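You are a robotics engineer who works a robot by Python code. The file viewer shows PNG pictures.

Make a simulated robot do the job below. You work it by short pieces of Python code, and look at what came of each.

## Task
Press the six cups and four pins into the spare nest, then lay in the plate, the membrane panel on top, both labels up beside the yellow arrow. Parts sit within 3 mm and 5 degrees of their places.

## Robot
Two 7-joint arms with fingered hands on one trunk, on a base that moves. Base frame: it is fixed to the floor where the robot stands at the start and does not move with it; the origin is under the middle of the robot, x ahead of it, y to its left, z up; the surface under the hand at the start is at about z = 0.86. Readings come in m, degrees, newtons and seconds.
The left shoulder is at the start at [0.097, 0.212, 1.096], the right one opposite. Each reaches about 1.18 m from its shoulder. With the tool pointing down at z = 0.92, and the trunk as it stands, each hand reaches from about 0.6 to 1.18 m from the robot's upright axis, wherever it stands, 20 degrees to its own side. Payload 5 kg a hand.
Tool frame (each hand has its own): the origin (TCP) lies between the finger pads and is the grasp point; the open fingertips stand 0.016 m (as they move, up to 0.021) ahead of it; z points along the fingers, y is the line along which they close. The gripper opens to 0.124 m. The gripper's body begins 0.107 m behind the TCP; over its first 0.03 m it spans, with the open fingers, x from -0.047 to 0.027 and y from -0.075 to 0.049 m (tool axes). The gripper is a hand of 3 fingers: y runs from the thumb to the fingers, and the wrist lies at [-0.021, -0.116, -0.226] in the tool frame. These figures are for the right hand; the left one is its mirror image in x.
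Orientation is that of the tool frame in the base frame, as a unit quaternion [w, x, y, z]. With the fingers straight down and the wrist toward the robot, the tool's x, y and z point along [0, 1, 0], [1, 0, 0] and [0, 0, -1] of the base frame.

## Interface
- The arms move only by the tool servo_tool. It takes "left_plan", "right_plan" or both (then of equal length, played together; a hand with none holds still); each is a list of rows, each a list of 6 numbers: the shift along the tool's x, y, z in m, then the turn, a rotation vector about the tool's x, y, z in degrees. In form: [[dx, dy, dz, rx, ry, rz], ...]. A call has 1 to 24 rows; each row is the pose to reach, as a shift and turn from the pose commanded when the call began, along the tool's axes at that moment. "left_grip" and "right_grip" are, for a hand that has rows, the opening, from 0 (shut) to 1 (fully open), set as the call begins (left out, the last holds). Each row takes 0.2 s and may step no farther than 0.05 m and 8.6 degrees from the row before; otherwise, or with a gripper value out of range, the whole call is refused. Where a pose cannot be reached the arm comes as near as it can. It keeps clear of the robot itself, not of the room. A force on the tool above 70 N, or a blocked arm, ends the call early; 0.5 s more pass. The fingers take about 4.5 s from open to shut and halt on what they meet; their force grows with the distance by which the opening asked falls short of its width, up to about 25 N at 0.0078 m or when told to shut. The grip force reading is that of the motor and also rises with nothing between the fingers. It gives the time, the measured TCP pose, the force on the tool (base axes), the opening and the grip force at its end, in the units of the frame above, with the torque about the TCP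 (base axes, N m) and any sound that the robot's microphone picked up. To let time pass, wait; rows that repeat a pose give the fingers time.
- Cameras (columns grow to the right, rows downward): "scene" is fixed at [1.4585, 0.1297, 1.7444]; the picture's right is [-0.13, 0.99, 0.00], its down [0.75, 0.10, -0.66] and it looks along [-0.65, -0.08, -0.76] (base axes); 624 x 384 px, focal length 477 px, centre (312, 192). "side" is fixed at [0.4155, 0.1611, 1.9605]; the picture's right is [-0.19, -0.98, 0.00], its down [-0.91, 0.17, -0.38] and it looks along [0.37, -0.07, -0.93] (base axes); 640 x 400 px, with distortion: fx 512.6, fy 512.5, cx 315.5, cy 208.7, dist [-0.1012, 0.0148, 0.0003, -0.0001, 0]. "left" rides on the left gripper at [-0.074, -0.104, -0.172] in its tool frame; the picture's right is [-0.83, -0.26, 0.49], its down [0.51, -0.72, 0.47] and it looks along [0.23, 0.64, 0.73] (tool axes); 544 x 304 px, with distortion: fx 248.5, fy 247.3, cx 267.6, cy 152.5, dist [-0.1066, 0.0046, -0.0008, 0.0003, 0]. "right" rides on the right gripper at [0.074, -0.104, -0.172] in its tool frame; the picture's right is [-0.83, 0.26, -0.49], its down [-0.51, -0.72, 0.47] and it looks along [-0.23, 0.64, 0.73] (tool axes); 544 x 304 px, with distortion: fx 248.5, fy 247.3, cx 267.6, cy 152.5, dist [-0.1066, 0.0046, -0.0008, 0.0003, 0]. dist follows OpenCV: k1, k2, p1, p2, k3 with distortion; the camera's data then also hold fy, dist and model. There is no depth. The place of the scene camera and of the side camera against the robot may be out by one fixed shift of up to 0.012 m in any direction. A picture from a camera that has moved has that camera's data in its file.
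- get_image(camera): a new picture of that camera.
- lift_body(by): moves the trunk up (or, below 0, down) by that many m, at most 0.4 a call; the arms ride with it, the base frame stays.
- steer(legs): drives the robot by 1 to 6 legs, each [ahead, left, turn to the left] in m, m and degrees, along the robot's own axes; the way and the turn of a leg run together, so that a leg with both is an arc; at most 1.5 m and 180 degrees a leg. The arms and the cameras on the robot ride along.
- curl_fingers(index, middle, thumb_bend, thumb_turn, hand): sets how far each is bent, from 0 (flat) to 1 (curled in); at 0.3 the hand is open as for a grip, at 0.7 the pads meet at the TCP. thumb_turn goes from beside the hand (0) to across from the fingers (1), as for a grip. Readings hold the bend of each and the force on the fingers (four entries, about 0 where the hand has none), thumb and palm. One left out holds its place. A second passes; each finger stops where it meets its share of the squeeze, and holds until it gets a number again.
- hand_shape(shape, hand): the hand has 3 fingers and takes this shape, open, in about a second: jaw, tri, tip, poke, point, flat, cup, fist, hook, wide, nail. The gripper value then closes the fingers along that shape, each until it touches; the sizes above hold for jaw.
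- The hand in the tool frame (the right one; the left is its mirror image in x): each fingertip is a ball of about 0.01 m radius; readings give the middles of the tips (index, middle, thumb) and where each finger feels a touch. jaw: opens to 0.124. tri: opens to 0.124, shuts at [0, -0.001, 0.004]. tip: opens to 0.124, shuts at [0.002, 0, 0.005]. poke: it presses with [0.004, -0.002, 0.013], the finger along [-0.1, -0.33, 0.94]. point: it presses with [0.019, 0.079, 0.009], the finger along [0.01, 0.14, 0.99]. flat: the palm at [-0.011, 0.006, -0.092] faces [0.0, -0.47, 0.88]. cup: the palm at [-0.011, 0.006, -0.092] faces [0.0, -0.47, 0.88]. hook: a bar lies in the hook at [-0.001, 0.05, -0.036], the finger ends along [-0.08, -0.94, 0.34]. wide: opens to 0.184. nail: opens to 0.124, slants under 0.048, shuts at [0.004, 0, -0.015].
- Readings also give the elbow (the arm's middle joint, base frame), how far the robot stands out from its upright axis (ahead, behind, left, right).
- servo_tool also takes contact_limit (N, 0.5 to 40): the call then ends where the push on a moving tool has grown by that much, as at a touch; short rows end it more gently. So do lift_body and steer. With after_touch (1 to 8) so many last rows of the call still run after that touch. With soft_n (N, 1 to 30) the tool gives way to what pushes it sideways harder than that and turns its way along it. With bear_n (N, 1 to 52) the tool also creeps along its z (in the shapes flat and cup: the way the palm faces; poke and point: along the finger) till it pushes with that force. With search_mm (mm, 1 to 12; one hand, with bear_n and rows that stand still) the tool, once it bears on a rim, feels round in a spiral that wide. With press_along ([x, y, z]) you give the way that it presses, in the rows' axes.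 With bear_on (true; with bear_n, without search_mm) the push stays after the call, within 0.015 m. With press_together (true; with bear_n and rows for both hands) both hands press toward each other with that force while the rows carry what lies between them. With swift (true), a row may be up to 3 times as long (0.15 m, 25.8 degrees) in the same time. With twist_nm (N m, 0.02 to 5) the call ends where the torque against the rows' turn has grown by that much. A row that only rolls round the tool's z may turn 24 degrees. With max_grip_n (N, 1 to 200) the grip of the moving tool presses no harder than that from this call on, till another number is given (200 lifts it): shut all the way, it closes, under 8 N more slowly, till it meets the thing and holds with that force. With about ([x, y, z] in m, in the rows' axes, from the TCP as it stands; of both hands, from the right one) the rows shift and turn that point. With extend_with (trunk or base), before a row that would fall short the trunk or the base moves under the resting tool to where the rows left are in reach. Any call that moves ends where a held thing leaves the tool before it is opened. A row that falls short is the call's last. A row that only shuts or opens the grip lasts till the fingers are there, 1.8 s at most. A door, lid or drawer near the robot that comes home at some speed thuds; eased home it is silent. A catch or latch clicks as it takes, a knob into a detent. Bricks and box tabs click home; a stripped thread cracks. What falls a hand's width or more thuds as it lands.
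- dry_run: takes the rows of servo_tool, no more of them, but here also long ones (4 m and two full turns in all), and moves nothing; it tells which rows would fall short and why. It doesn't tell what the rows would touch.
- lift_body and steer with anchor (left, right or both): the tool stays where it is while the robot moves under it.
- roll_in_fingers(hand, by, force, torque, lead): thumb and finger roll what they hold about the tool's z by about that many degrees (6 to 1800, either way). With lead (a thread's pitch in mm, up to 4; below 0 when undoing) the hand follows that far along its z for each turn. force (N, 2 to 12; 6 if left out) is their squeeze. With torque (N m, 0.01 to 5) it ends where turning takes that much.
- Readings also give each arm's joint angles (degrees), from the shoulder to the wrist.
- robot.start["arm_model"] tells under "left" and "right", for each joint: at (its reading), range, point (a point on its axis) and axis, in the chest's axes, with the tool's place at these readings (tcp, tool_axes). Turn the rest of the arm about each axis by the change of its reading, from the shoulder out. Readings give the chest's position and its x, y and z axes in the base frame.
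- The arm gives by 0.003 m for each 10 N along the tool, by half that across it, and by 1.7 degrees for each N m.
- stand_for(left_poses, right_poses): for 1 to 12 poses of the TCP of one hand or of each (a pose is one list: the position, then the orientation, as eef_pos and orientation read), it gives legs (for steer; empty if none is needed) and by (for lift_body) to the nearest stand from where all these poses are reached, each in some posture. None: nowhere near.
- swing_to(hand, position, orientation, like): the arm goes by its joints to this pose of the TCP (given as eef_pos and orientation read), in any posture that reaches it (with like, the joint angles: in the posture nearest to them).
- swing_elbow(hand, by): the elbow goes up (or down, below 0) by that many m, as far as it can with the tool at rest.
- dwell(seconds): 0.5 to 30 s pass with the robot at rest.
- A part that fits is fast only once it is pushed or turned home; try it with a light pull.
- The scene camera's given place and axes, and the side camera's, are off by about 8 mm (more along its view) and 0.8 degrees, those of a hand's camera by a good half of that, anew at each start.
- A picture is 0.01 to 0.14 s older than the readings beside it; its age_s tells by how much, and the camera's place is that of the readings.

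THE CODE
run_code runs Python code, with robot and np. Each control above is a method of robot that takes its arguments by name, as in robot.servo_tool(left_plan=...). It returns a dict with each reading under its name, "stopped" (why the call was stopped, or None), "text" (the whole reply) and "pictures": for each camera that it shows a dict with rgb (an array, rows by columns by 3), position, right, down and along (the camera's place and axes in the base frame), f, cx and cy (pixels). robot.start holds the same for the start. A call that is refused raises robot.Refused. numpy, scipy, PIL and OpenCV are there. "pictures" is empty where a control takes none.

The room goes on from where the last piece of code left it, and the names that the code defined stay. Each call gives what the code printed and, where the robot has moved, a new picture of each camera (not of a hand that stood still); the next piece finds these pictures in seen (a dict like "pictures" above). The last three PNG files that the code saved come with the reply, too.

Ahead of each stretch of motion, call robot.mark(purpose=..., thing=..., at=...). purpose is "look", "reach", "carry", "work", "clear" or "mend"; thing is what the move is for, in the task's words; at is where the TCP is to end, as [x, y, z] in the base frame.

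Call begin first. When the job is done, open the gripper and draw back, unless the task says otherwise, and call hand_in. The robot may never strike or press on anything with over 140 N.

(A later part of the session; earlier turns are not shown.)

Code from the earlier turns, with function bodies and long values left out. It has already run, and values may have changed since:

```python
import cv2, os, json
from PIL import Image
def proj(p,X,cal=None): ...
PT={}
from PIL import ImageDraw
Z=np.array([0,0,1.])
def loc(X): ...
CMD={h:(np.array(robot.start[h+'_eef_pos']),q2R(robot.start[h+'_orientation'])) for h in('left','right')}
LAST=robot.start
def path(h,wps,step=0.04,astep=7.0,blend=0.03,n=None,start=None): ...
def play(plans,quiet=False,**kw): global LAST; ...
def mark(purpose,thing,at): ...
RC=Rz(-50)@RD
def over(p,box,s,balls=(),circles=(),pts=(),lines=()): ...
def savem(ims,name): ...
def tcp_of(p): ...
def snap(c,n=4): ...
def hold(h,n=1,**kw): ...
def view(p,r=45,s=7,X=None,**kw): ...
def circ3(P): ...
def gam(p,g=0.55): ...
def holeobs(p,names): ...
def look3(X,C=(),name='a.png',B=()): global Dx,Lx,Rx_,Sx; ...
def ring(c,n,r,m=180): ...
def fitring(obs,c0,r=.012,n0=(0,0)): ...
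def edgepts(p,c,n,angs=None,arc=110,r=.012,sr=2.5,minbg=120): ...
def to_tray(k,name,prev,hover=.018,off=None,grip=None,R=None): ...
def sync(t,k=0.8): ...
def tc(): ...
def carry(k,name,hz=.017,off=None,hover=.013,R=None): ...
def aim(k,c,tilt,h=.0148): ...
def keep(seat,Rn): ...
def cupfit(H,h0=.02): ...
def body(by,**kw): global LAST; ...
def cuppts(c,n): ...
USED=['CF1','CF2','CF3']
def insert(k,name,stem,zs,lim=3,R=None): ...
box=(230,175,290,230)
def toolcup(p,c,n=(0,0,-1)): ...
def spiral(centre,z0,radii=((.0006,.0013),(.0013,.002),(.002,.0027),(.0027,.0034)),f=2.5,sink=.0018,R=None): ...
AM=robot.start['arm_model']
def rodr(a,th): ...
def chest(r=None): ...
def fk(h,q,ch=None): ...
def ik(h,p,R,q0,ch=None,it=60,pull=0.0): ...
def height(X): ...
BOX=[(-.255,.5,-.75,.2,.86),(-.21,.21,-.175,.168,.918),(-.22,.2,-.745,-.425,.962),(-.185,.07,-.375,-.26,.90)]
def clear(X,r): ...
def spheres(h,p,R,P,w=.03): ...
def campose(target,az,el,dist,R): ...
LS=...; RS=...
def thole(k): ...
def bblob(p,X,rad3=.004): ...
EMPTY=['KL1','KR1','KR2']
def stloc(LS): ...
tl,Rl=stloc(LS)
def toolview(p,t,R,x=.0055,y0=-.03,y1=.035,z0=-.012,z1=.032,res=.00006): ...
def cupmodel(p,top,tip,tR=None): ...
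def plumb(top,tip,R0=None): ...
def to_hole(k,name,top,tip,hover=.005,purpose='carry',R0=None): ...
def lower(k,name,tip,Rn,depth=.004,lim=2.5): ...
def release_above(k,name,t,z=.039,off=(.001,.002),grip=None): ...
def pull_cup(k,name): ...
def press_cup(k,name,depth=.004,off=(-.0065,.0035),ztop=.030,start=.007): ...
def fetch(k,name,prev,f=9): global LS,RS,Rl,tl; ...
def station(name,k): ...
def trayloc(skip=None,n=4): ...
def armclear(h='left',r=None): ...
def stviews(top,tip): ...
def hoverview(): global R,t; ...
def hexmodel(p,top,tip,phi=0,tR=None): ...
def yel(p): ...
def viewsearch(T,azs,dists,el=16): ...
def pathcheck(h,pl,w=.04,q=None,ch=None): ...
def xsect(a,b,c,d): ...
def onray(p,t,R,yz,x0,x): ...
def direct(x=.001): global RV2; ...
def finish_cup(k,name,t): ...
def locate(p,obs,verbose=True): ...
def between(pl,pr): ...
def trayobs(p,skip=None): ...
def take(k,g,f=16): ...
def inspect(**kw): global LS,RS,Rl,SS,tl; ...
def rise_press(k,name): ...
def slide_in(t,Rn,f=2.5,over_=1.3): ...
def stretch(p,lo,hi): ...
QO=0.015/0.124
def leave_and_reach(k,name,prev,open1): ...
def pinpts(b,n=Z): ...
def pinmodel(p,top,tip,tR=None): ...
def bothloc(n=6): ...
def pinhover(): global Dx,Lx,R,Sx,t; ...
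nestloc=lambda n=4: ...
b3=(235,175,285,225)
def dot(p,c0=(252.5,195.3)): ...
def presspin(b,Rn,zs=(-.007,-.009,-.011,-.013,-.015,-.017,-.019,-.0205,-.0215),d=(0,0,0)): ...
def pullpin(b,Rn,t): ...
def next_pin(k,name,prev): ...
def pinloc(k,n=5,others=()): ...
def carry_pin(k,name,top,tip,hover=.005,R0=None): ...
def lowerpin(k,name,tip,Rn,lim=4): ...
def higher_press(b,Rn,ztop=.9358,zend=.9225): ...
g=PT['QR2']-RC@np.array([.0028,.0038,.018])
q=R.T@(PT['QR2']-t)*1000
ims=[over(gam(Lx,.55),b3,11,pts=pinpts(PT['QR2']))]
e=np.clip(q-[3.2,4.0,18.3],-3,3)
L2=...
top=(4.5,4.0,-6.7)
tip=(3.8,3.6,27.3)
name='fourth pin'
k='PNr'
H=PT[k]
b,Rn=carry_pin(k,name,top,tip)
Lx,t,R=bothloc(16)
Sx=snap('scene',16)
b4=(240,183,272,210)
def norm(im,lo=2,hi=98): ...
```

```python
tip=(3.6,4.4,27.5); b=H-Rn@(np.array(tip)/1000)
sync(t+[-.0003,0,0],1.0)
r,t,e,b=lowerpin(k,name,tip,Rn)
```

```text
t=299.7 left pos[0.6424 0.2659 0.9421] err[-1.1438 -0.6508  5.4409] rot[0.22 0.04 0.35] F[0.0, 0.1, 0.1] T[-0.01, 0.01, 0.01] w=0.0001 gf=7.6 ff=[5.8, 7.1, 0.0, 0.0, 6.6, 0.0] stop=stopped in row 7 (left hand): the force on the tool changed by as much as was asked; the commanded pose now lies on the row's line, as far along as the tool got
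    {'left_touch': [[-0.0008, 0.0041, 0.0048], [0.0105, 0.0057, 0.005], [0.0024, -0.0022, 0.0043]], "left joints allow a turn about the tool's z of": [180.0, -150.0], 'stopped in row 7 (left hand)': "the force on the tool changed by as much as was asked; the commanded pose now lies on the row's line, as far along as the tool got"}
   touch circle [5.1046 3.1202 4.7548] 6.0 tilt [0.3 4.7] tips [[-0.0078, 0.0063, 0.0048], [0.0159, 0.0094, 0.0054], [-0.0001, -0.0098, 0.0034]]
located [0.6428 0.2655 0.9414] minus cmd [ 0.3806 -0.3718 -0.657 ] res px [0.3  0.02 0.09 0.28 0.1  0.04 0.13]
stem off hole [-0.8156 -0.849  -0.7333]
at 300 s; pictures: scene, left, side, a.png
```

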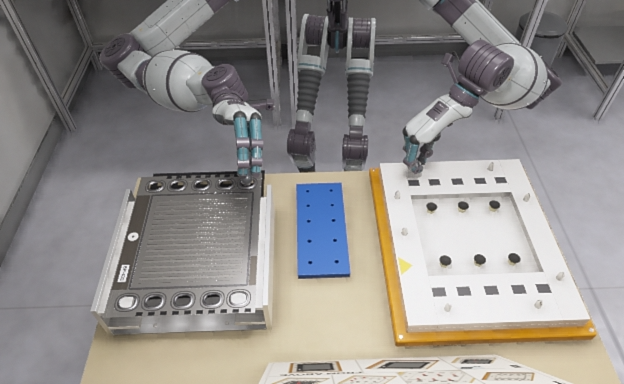

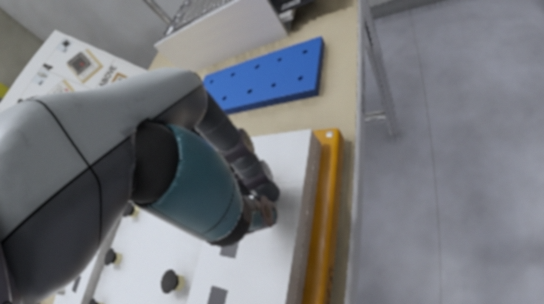

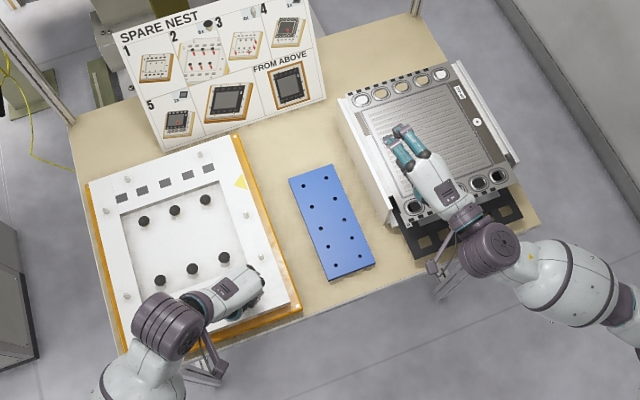

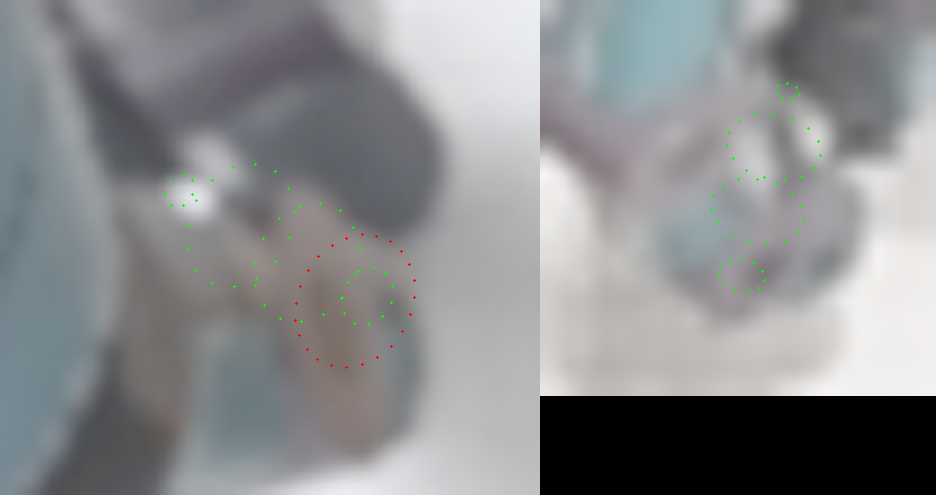

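```python
tip=(4.5,3.6,27.5); b=H-Rn@(np.array(tip)/1000)
CMD['left']=(t,Rn); z0=t[2]
ok=spiral(b,z0,radii=((.0005,.001),),R=Rn,sink=.0012,f=3); print(ok)
p,t,R=nestloc(n=4); print((t+R@(np.array(tip)/1000)-H)*1000)
savem([over(gam(p,.45),box,9,pts=pinmodel(p,top,tip),circles=[(H,.007)])],'a.png')
```

```text
t=301.4 left pos[0.6458 0.2652 0.94  ] err[ 1.4313 -0.1593 -1.443 ] rot[0.22 0.04 0.35] F[-1.6, 0.6, 2.3] T[0.02, 0.03, 0.01] w=0.0001 gf=9.0 ff=[6.0, 8.3, 0.0, 0.0, 9.6, 0.0] stop=None
    {'left_touch': [[-0.002, 0.0048, 0.005], [0.0089, 0.0061, 0.0034], [0.0029, -0.0019, 0.0042]], "left joints allow a turn about the tool's z of": [180.0, -150.0]}
   touch circle [3.6361 3.8334 4.1545] 5.8 tilt [-8.4  0.6] tips [[-0.0085, 0.0053, 0.0049], [0.0155, 0.0099, 0.0053], [-0.0001, -0.0098, 0.0034]]
located [0.6448 0.265  0.9387] minus cmd [-0.9572 -0.1995 -1.3065] res px [0.05 0.06 0.11 0.21 0.45 0.08 0.08 0.14]
   sunk 2.749474430825183
True
located [0.6448 0.2653 0.9384] minus cmd [ 0.3987 -0.0889 -0.2805] res px [0.07 0.06 0.1  0.21 0.44 0.06 0.06 0.16]
[ 1.3049  0.0295 -3.7573]
at 301 s; pictures: scene, side, a.png
```

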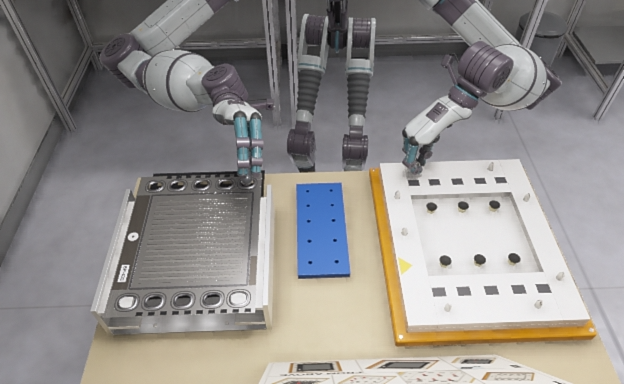

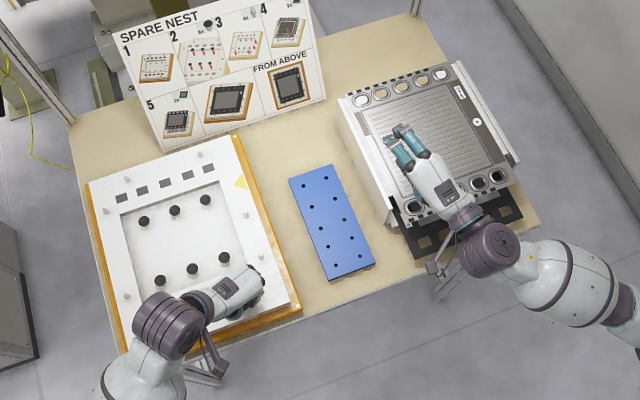

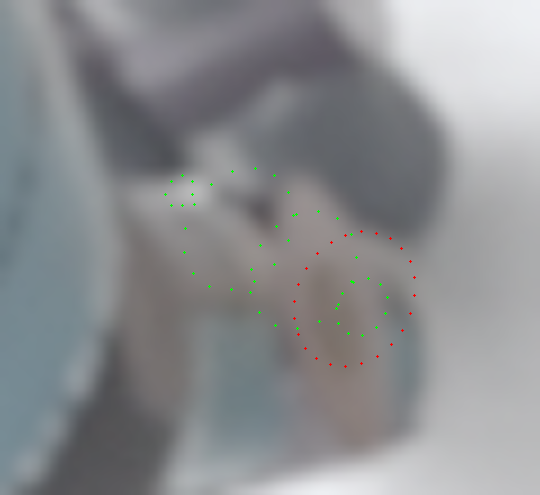

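```python
sync(t,1.)
r=play({'left':[(b+[0,0,z],Rn) for z in (-.005,-.0065,-.008,-.0095,-.0105)]},contact_limit=7); tc()
p,t,R=nestloc(n=4); e=(t+R@(np.array(tip)/1000)-H); print(e*1000)
if e[2]<-.0065 and not r['stopped']:
    hb=.012+e[2]+.0007; g=H-RC@np.array([-.0043,0,hb+.018]); mark('work',name,np.r_[g[:2],.931])
    p0=np.r_[b[:2],t[2]]
    play({'left':[(p0,Rn),(p0+[0,0,.0005],Rn),(p0+[0,0,.0015],Rn)]+[(p0+[0,0,.0015]+(g-p0-[0,0,.0015])*s,RC) for s in (.15,.4,.7,.9,1)]},left_grip=QO)
    Lx,t,R=bothloc(5); print(R.T@(H-t)*1000,hb)
    savem([over(gam(Lx,.7),box,9),over(gam(Lx,.7),box,9,pts=pinpts(H+[0,0,hb]))],'a.png')
```

```text
t=302.8 left pos[0.6437 0.2632 0.9356] err[ 0.3313 -2.1595  3.9501] rot[0.22 0.04 0.35] F[0.5, 0.3, 8.3] T[0.04, -0.07, -0.03] w=0.0001 gf=9.8 ff=[5.8, 10.0, 0.0, 0.0, 10.2, 0.0] stop=None
    {'left_touch': [[-0.002, 0.0025, 0.0046], [0.0099, 0.006, 0.0045], [0.0021, -0.0015, 0.0034]], "left joints allow a turn about the tool's z of": [180.0, -150.0]}
   touch circle [3.9325 4.3101 4.5648] 6.2 tilt [-4.1 12.5] tips [[-0.0085, 0.0053, 0.0049], [0.0142, 0.0103, 0.0036], [-0.0001, -0.0098, 0.0034]]
located [0.6434 0.265  0.9341] minus cmd [ 0.0725 -0.3741  2.4412] res px [0.04 0.03 0.11 0.32 0.09 0.11 0.14]
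[ 0.0331 -0.2357 -8.0663]
t=304.6 left pos[0.6527 0.2672 0.9367] err[-0.3638 -1.1741 -0.7263] rot[0.07 0.15 0.35] F[0.2, 0.5, 0.1] T[0.0, 0.01, 0.0] w=0.0159 gf=0.0 ff=[0.1, 0.0, 0.0, 0.1, 0.0, 0.1] stop=None
    {"left joints allow a turn about the tool's z of": [180.0, -160.0]}
located [0.6531 0.2679 0.9362] minus cmd [ 0.0589 -0.4854 -1.2327] res px [0.21 0.19 0.17 0.18 0.39 0.17 0.1  0.17]
[-4.0026 -0.3651 21.4075] 0.004633651259876537
at 305 s; pictures: scene, left, side, a.png
```

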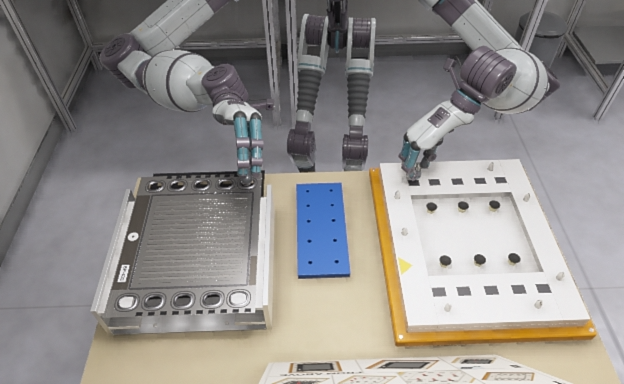

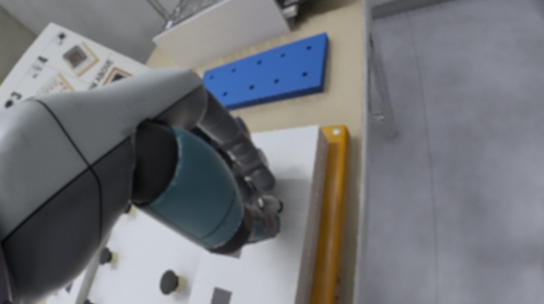

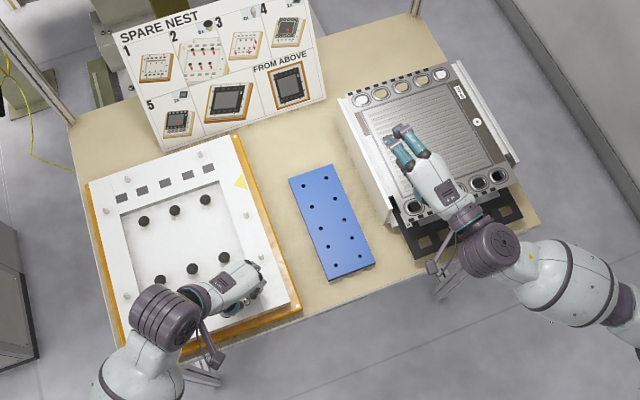

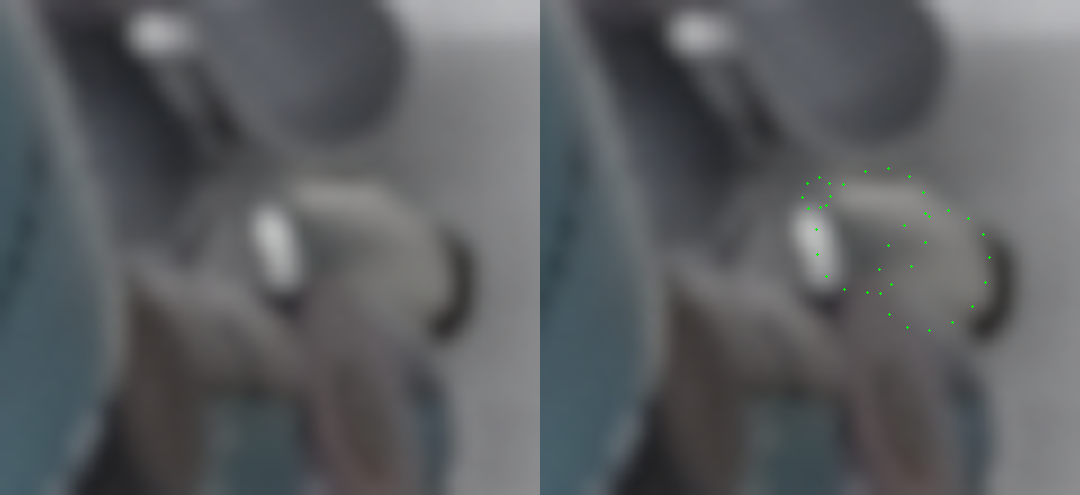

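```python
play({'left':[(g+[0,0,.0012],RC)]},left_grip=0.0,max_grip_n=18)
if LAST['left_grasp_force']<5: hold('left',1,left_grip=0.0)
print(LAST['left_fingertips']); b=g.copy()
r=play({'left':[(np.r_[b[:2],z],RC) for z in np.linspace(g[2]-.0005,.9215,9)]},contact_limit=26); print(LAST['left_fingertips'])
if r['stopped']: keep(b,RC)
L2,t,R=bothloc(5); print(R.T@(H-t)*1000)
savem([over(gam(L2,.7),box,9),over(gam(L2,.7),box,9,pts=pinpts(H))],'a.png')
```

```text
t=305.3 left pos[0.6535 0.2681 0.9388] err[ 0.4362 -0.2741  0.1737] rot[0.07 0.15 0.35] F[-0.2, 0.4, 0.1] T[-0.01, 0.03, 0.0] w=0.0046 gf=0.1 ff=[1.0, 0.1, 0.0, 0.0, 2.1, 0.0] stop=None
    {'left_touch': [[-0.0061, 0.0062, 0.0069], None, [-0.0017, -0.005, 0.0065]], "left joints allow a turn about the tool's z of": [180.0, -160.0]}
t=306.0 left pos[0.6535 0.2681 0.9385] err[ 0.4362 -0.2741 -0.1263] rot[-0.04  0.11  0.35] F[-1.3, 2.2, 0.4] T[0.04, 0.0, 0.05] w=0.0059 gf=15.6 ff=[8.2, 0.0, 0.1, 0.0, 9.3, 0.1] stop=None
    {'left_mean force': [0.1, 0.49, -0.28], 'left_touch': [[-0.0072, 0.0069, 0.006], None, [-0.0013, -0.0041, 0.0057]], 'right_mean force': [0.05, 0.17, 0.17], "left joints allow a turn about the tool's z of": [180.0, -160.0]}
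[[-0.0088, 0.0141, 0.0058], [0.0169, 0.0049, 0.0033], [0.0002, -0.0112, 0.0023]]
t=308.2 left pos[0.6522 0.268  0.9312] err[-0.8638 -0.3741  9.7   ] rot[-0.03 -0.25  0.24] F[-5.3, 1.8, 19.5] T[-0.04, 0.0, -0.01] w=0.0037 gf=17.7 ff=[16.8, 0.0, 0.0, 0.0, 24.3, 0.0] stop=None
    {'left_touch': [[-0.0054, 0.0083, 0.0048], None, [0.0012, -0.0028, 0.0041]], "left joints allow a turn about the tool's z of": [180.0, -160.0], 'heard': 'snap'}
[[-0.0077, 0.0127, 0.0033], [0.0146, 0.0026, 0.0019], [0.0021, -0.0102, 0.0018]]
located [0.6526 0.2678 0.9289] minus cmd [-0.4618 -0.5387  7.4158] res px [0.26 0.05 0.01 0.27]
[-3.6208 -0.2146 14.1167]
at 308 s; pictures: scene, left, side, a.png
```

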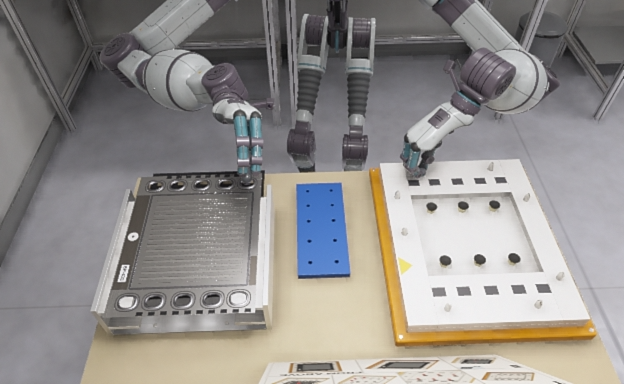

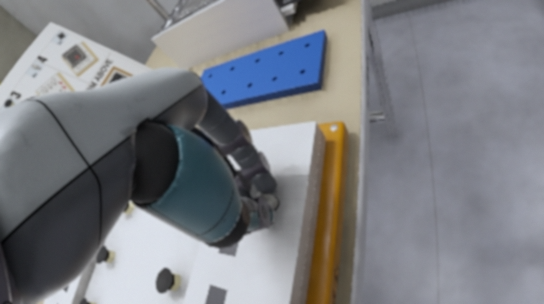

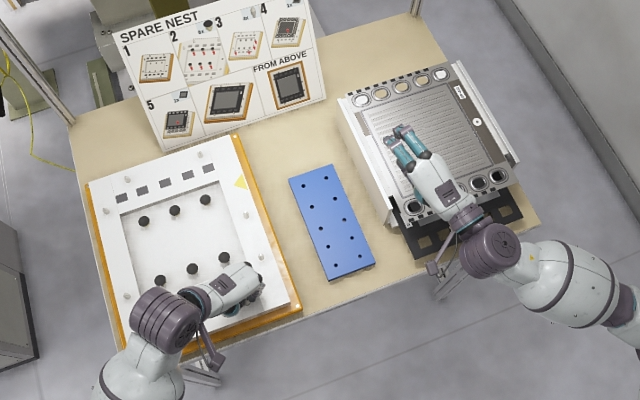

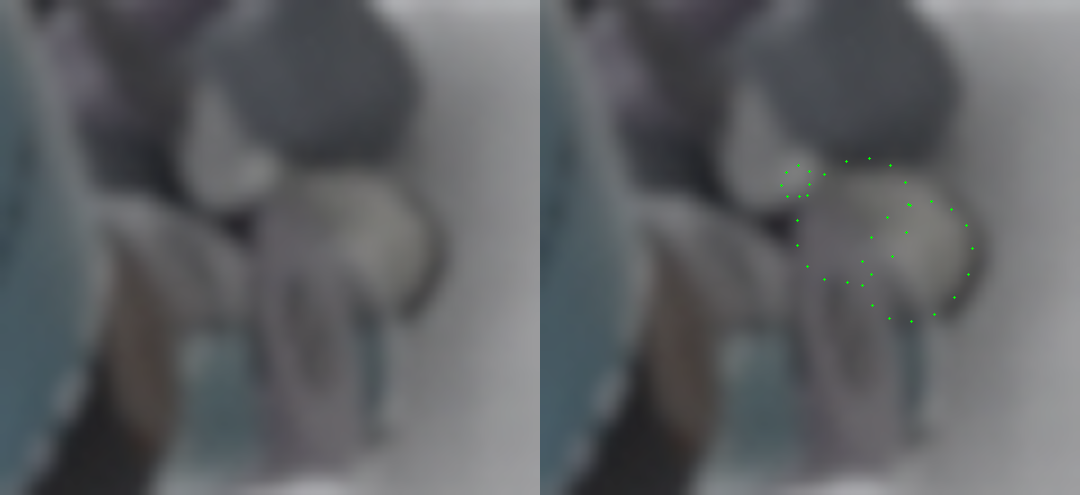

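```python
z0=CMD['left'][0][2]; z1=t[2]+.0065
r=play({'left':[(np.r_[b[:2],z0+(z1-z0)*s],RC) for s in (.25,.55,.8,1)]})
p,t2,R=nestloc(); print((t2-H)*1000)
ims=[over(gam(p,.7),box,9,pts=pinpts(H))]
USED.append('PNr'); p0=CMD['left'][0]
mark('clear',name,p0+[0,0,.035])
play({'left':[(p0+[0,0,z],RC) for z in (-.001,0,.003,.010,.022,.035)]},left_grip=.03/.124)
p,t2,R=nestloc(); ims.append(view(gam(p,.7),30,9,X=H+[0,0,.01],pts=pinpts(H)))
savem(ims,'a.png')
```

```text
t=309.4 left pos[0.6516 0.2686 0.9341] err[-1.4638  0.2259 -1.3158] rot[-0.04  0.11  0.13] F[-2.9, 0.6, -0.3] T[0.0, 0.01, -0.05] w=0.0033 gf=18.2 ff=[10.2, 0.0, 0.0, 0.0, 13.7, 0.0] stop=None
    {'left_touch': [[-0.006, 0.0074, 0.0072], None, [0.001, -0.0034, 0.0049]], "left joints allow a turn about the tool's z of": [180.0, -160.0]}
located [0.652  0.2688 0.9337] minus cmd [-1.0462  0.4113 -1.7475] res px [0.09 0.06 0.05 0.18 0.24 0.31 0.11 0.   0.1 ]
[ 2.2478  3.1753 18.8756]
t=312.0 left pos[0.6531 0.2675 0.9701] err[ 0.0362 -0.8741 -0.3158] rot[-0.04  0.11  0.24] F[-0.4, -0.9, -0.4] T[-0.04, -0.01, 0.0] w=0.0295 gf=0.0 ff=[0.0, 0.0, 0.0, 0.1, 0.0, 0.1] stop=None
    {"left joints allow a turn about the tool's z of": [180.0, -160.0]}
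located [0.6528 0.2681 0.9697] minus cmd [-0.2256 -0.2277 -0.722 ] res px [0.13 0.11 0.09 0.05 0.33 0.16 0.15 0.17]
at 312 s; pictures: scene, left, side, a.png
```

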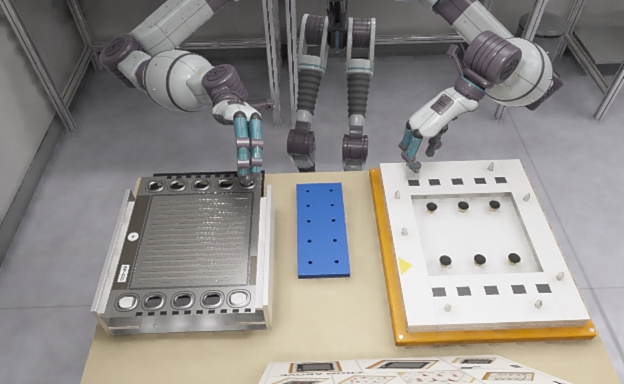

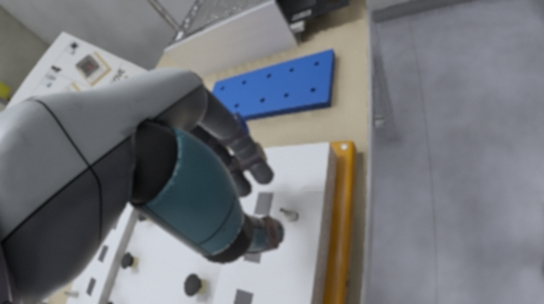

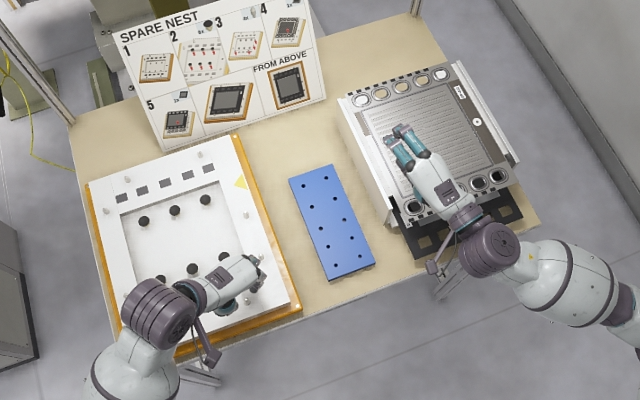

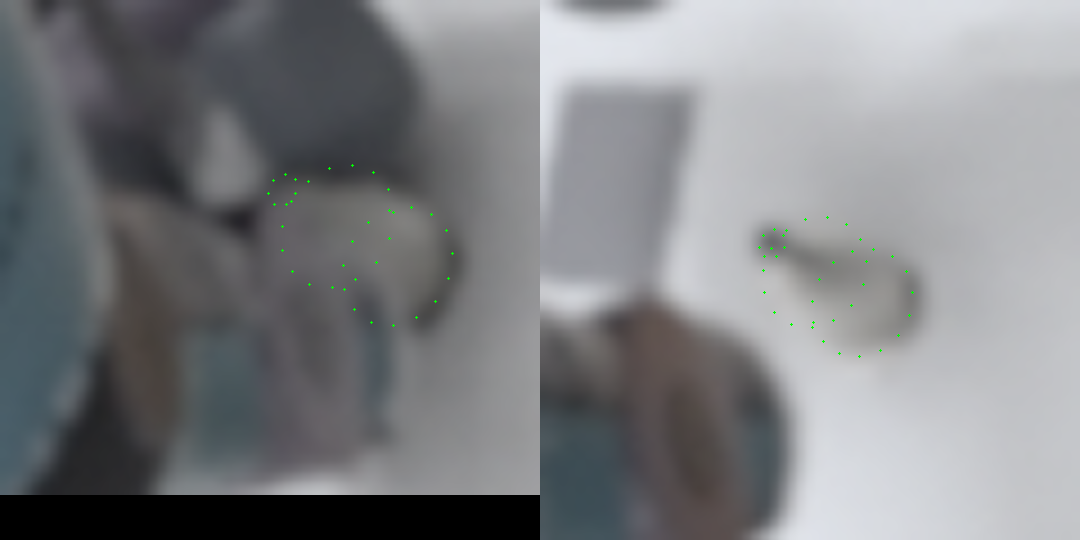

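```python
print(BOX); print({k:np.round(loc(v),4) for k,v in PT.items()}); print(AM['right'])
Sx=snap('scene',16); Dx=snap('side',16); Rx_=snap('right',8)
savem([over(Dx,(105,0,335,155),6)],'a.png')
savem([over(Sx,(85,160,290,345),4),over(Dx,(330,40,545,270),4)],'b.png')
savem([over(Rx_,(0,0,544,304),3)],'c.png')
```

```text
[(-0.255, 0.5, -0.75, 0.2, 0.86), (-0.21, 0.21, -0.175, 0.168, 0.918), (-0.22, 0.2, -0.745, -0.425, 0.962), (-0.185, 0.07, -0.375, -0.26, 0.9)]
{'CF1': array([ 0.0701, -0.0731,  0.8991]), 'CF2': array([ 0.0699, -0.003 ,  0.8991]), 'CF3': array([0.0701, 0.067 , 0.8991]), 'CN1': array([-0.0702, -0.0732,  0.8991]), 'CN2': array([-0.0702, -0.0031,  0.8991]), 'CN3': array([-0.0702,  0.0669,  0.8991]), 'DOT': array([ 0.0151, -0.7009,  0.9538]), 'HF1': array([ 0.1607, -0.681 ,  0.9533]), 'HF2': array([ 0.1608, -0.6321,  0.9533]), 'HF3': array([ 0.1605, -0.5796,  0.9533]), 'HF4': array([ 0.1603, -0.5268,  0.9533]), 'HF5': array([ 0.1601, -0.4784,  0.9533]), 'HN1': array([-0.1215, -0.6796,  0.9533]), 'HN2': array([-0.1212, -0.6317,  0.9533]), 'HN3': array([-0.121 , -0.5792,  0.9533]), 'HN4': array([-0.1206, -0.5266,  0.9533]), 'HN5': array([-0.1203, -0.4787,  0.9532]), 'LAB': array([ 0.1006, -0.7004,  0.9537]), 'MS3': array([-0.1858, -0.5855,  0.8949]), 'MS4': array([-0.1858, -0.5329,  0.895 ]), 'MS5': array([-0.1867, -0.4845,  0.8965]), 'Mnl': array([-0.2147, -0.4491,  0.8955]), 'Nfl': array([0.2063, 0.1647, 0.9148]), 'Nfr': array([ 0.207 , -0.1717,  0.9148]), 'Nnr': array([-0.2078, -0.1707,  0.9148]), 'PNr': array([-0.1774, -0.0881,  0.9148]), 'PRf': array([-0.0001, -0.1454,  0.9148]), 'PRn': array([-0.1002, -0.1454,  0.9148]), 'SF1': array([ 0.141 , -0.1009,  0.9148]), 'SF2': array([ 0.1412, -0.0532,  0.9148]), 'SF3': array([ 0.1413, -0.    ,  0.9148]), 'SF4':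 array([0.1412, 0.053 , 0.9148]), 'SF5': array([0.1411, 0.1012, 0.9148]), 'SN1': array([-0.1413, -0.1012,  0.9148]), 'SN2': array([-0.1415, -0.0531,  0.9149]), 'SN3': array([-0.1413,  0.    ,  0.9148]), 'SN4': array([-0.1413,  0.0531,  0.9147]), 'Tfl': array([ 0.0693, -0.2641,  0.8742]), 'Tfr': array([ 0.0694, -0.3729,  0.8743]), 'Tnl': array([-0.1848, -0.2641,  0.8743]), 'Tnr': array([-0.185 , -0.3725,  0.8743]), 'PNl': array([-0.1777,  0.0872,  0.9148]), 'KL1': array([ 0.0396, -0.2902,  0.8915]), 'KL2': array([-0.0151, -0.2899,  0.8915]), 'KL3': array([-0.0702, -0.2899,  0.8915]), 'KR1': array([ 0.0397, -0.3458,  0.8915]), 'KR2': array([-0.0152, -0.3457,  0.8915]), 'KR3': array([-0.07  , -0.3458,  0.8915]), 'QL1': array([-0.1151, -0.2897,  0.8742]), 'QL2': array([-0.1601, -0.29  ,  0.8742]), 'QR1': array([-0.1147, -0.3453,  0.8742]), 'QR2': array([-0.1599, -0.3461,  0.8742]), 'CF1c': array([ 0.0696, -0.0732,  0.8994]), 'SN5': array([-0.1415,  0.1006,  0.9149])}
{'at': [126.03, 44.19, -45.18, 114.83, 72.31, -115.17, 56.5], 'range': [[-66.0, 170.0], [-23.0, 147.0], [-147.0, 147.0], [2.0, 144.0], [-164.0, 164.0], [-115.0, 115.0], [-172.0, 172.0]], 'point': [[0.02, -0.128, 0.0], [0.02, -0.2117, 0.0], [0.1032, -0.3118, 0.0605], [0.2969, -0.5269, 0.2327], [0.2793, -0.4354, 0.3448], [0.2021, -0.2089, 0.5262], [0.2546, -0.2089, 0.5098]], 'axis': [[0.0, -1.0, 0.0], [0.5882, 0.0, -0.8087], [0.5799, -0.697, 0.4217], [-0.8145, -0.5054, 0.2847], [-0.2569, 0.7543, 0.6042], [0.248, -0.5527, 0.7956], [0.9547, -0.0002, -0.2977]], 'slides': [False, False, False, False, False, False, False], 'tcp': [0.4277, -0.1875, 0.4106], 'tool_axes': [[0.0004, 1.0, 0.0009], [0.8123, -0.0008, 0.5832], [0.5832, 0.0004, -0.8123]]}
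at 312 s; pictures: a.png, b.png, c.png
```

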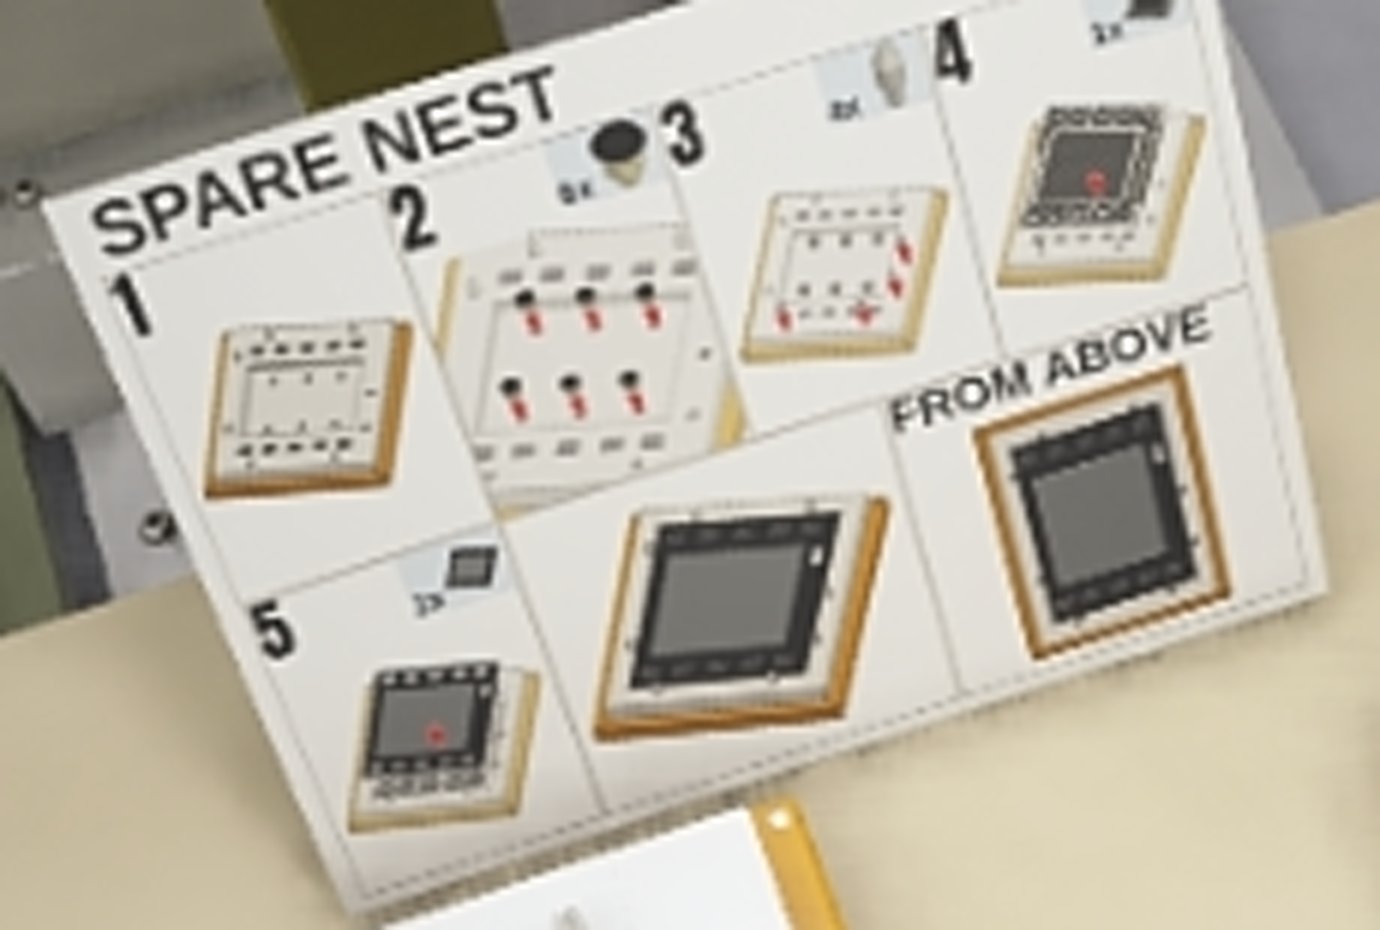

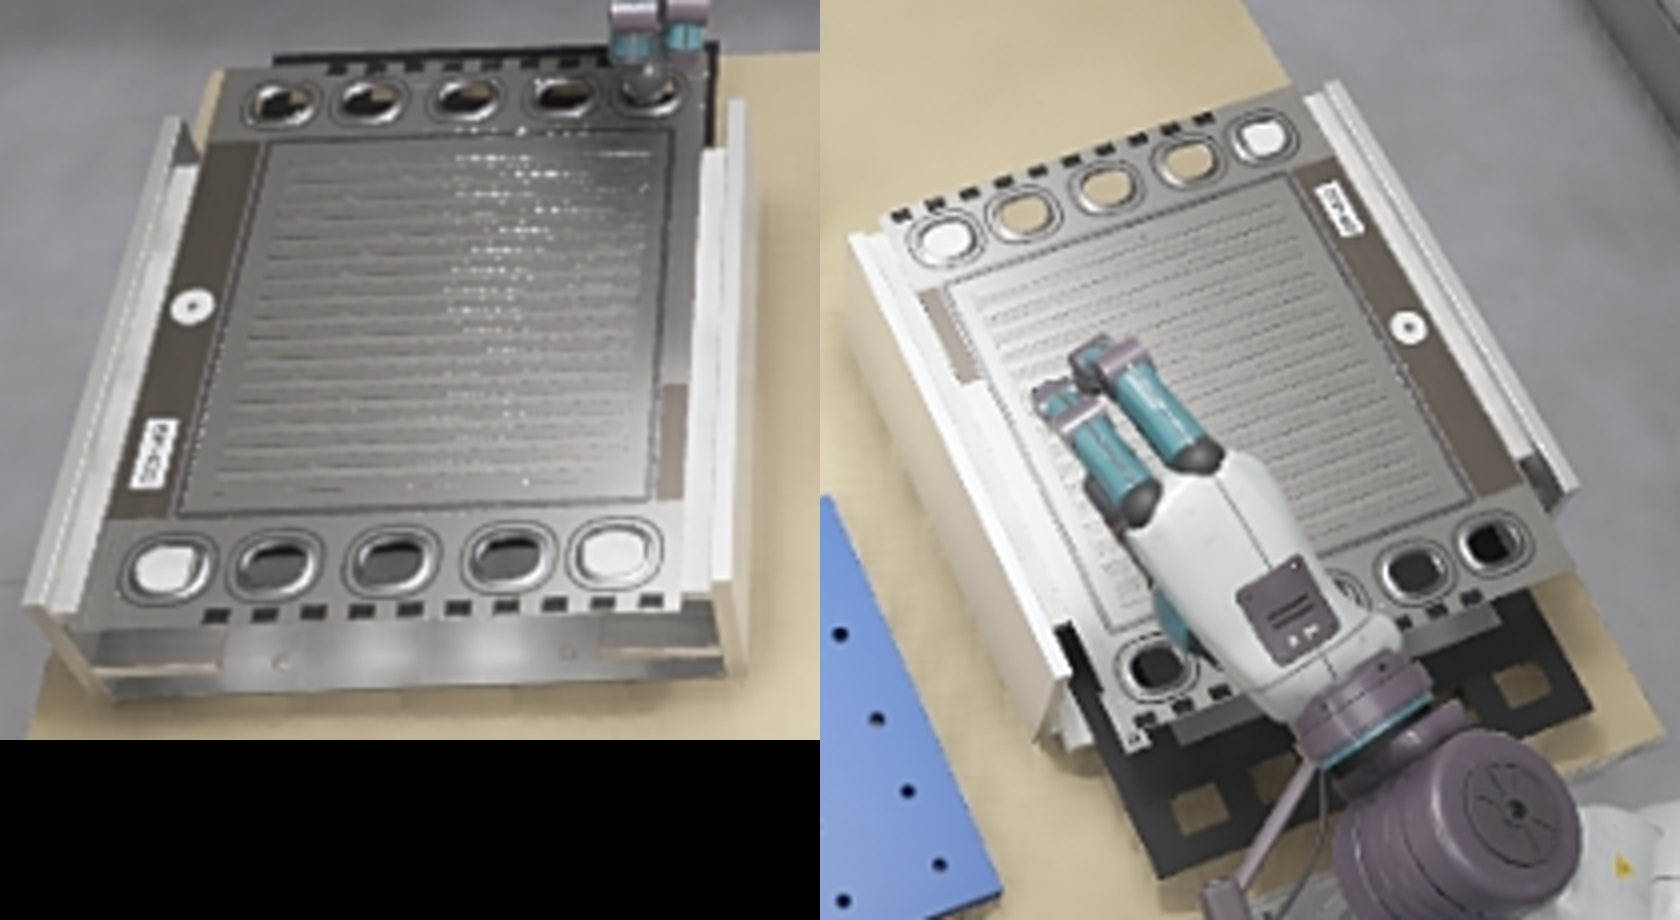

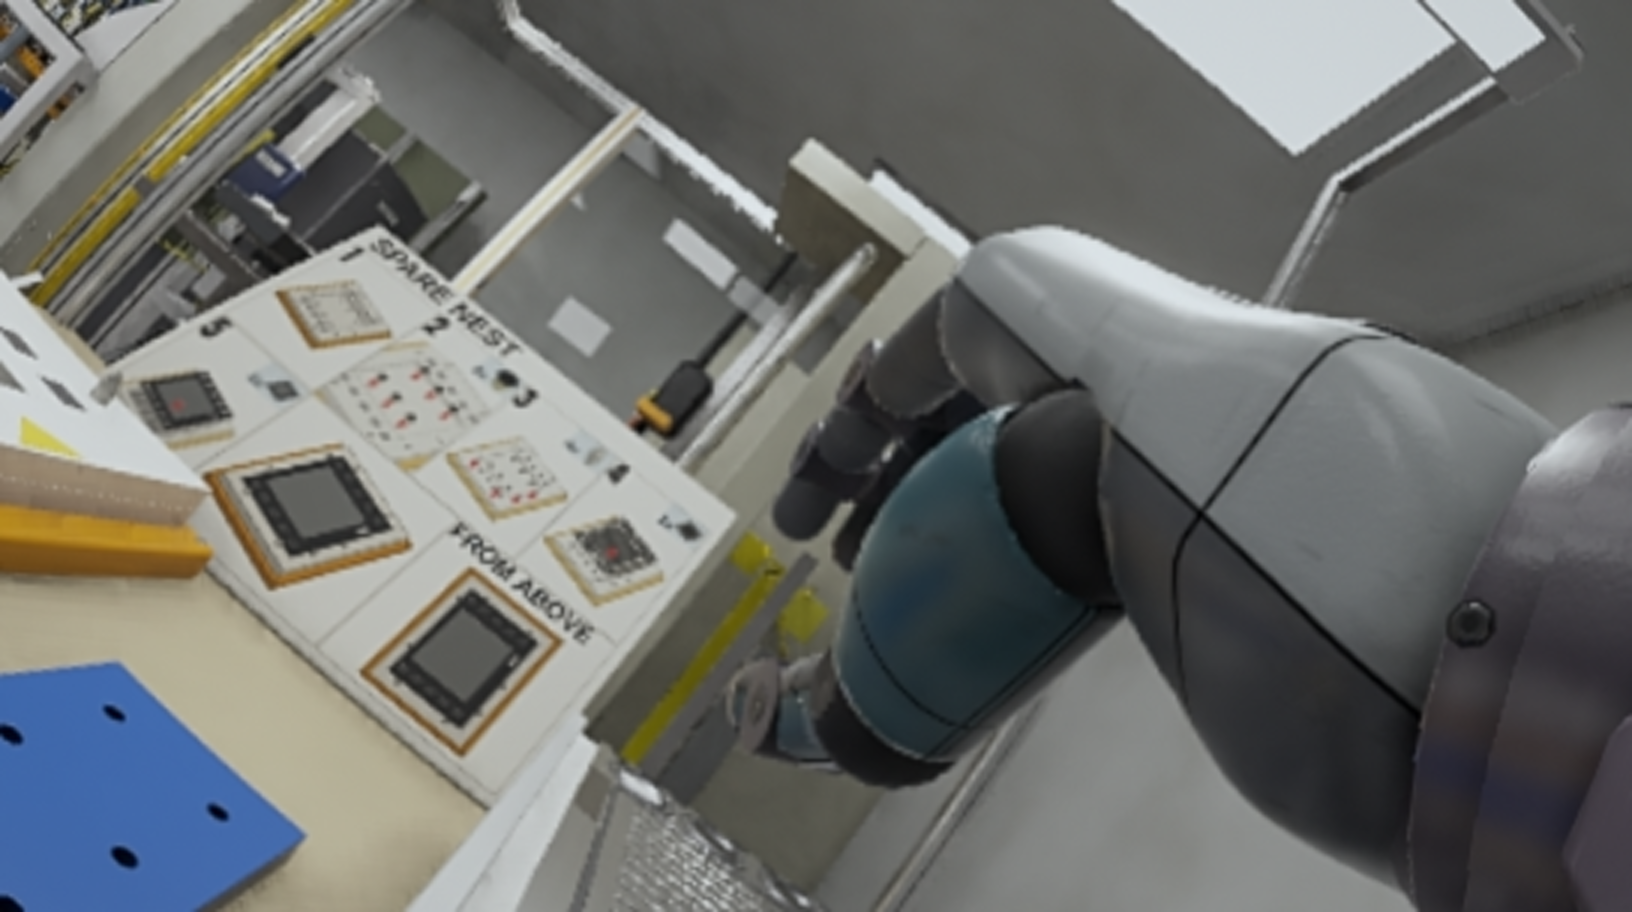

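```python
def planeview(p,t,R,x=0,y0=-.1,y1=.08,z0=-.14,z1=.03,res=.0002,g=.01):
    ys=np.arange(y0,y1,res); zs=np.arange(z0,z1,res); zz,yy=np.meshgrid(zs,ys,indexing='ij')
    X=t+np.c_[np.full(zz.size,x),yy.ravel(),zz.ravel()]@R.T
    q=proj(p,X).reshape(len(zs),len(ys),2).astype(np.float32)
    I=Image.fromarray(cv2.remap(p['rgb'],q[...,0],q[...,1],cv2.INTER_CUBIC)); d=ImageDraw.Draw(I)
    for z in np.arange(z0,z1,g):
        d.text((0,(z-z0)/res-5),'%d'%round(z*1000),fill=(255,0,0))
        for y in np.arange(y0,y1,g):
            a,b=(y-y0)/res,(z-z0)/res; d.line([a-2,b,a+2,b],fill=(255,0,0)); d.line([a,b-2,a,b+2],fill=(255,0,0))
    for y in np.arange(y0,y1,g): d.text(((y-y0)/res-5,0),'%d'%round(y*1000),fill=(255,0,0))
    return np.array(I)
savem([planeview(gam(RS,.6),tl,Rl,x=-.005)],'a.png')
savem([over(gam(RS,.6),(0,0,272,200),4)],'b.png')
Lx=snap('left',8)
savem([over(gam(LS,.6),(210,0,470,190),5)],'c.png')
```

```text
at 312 s; pictures: a.png, b.png, c.png
```

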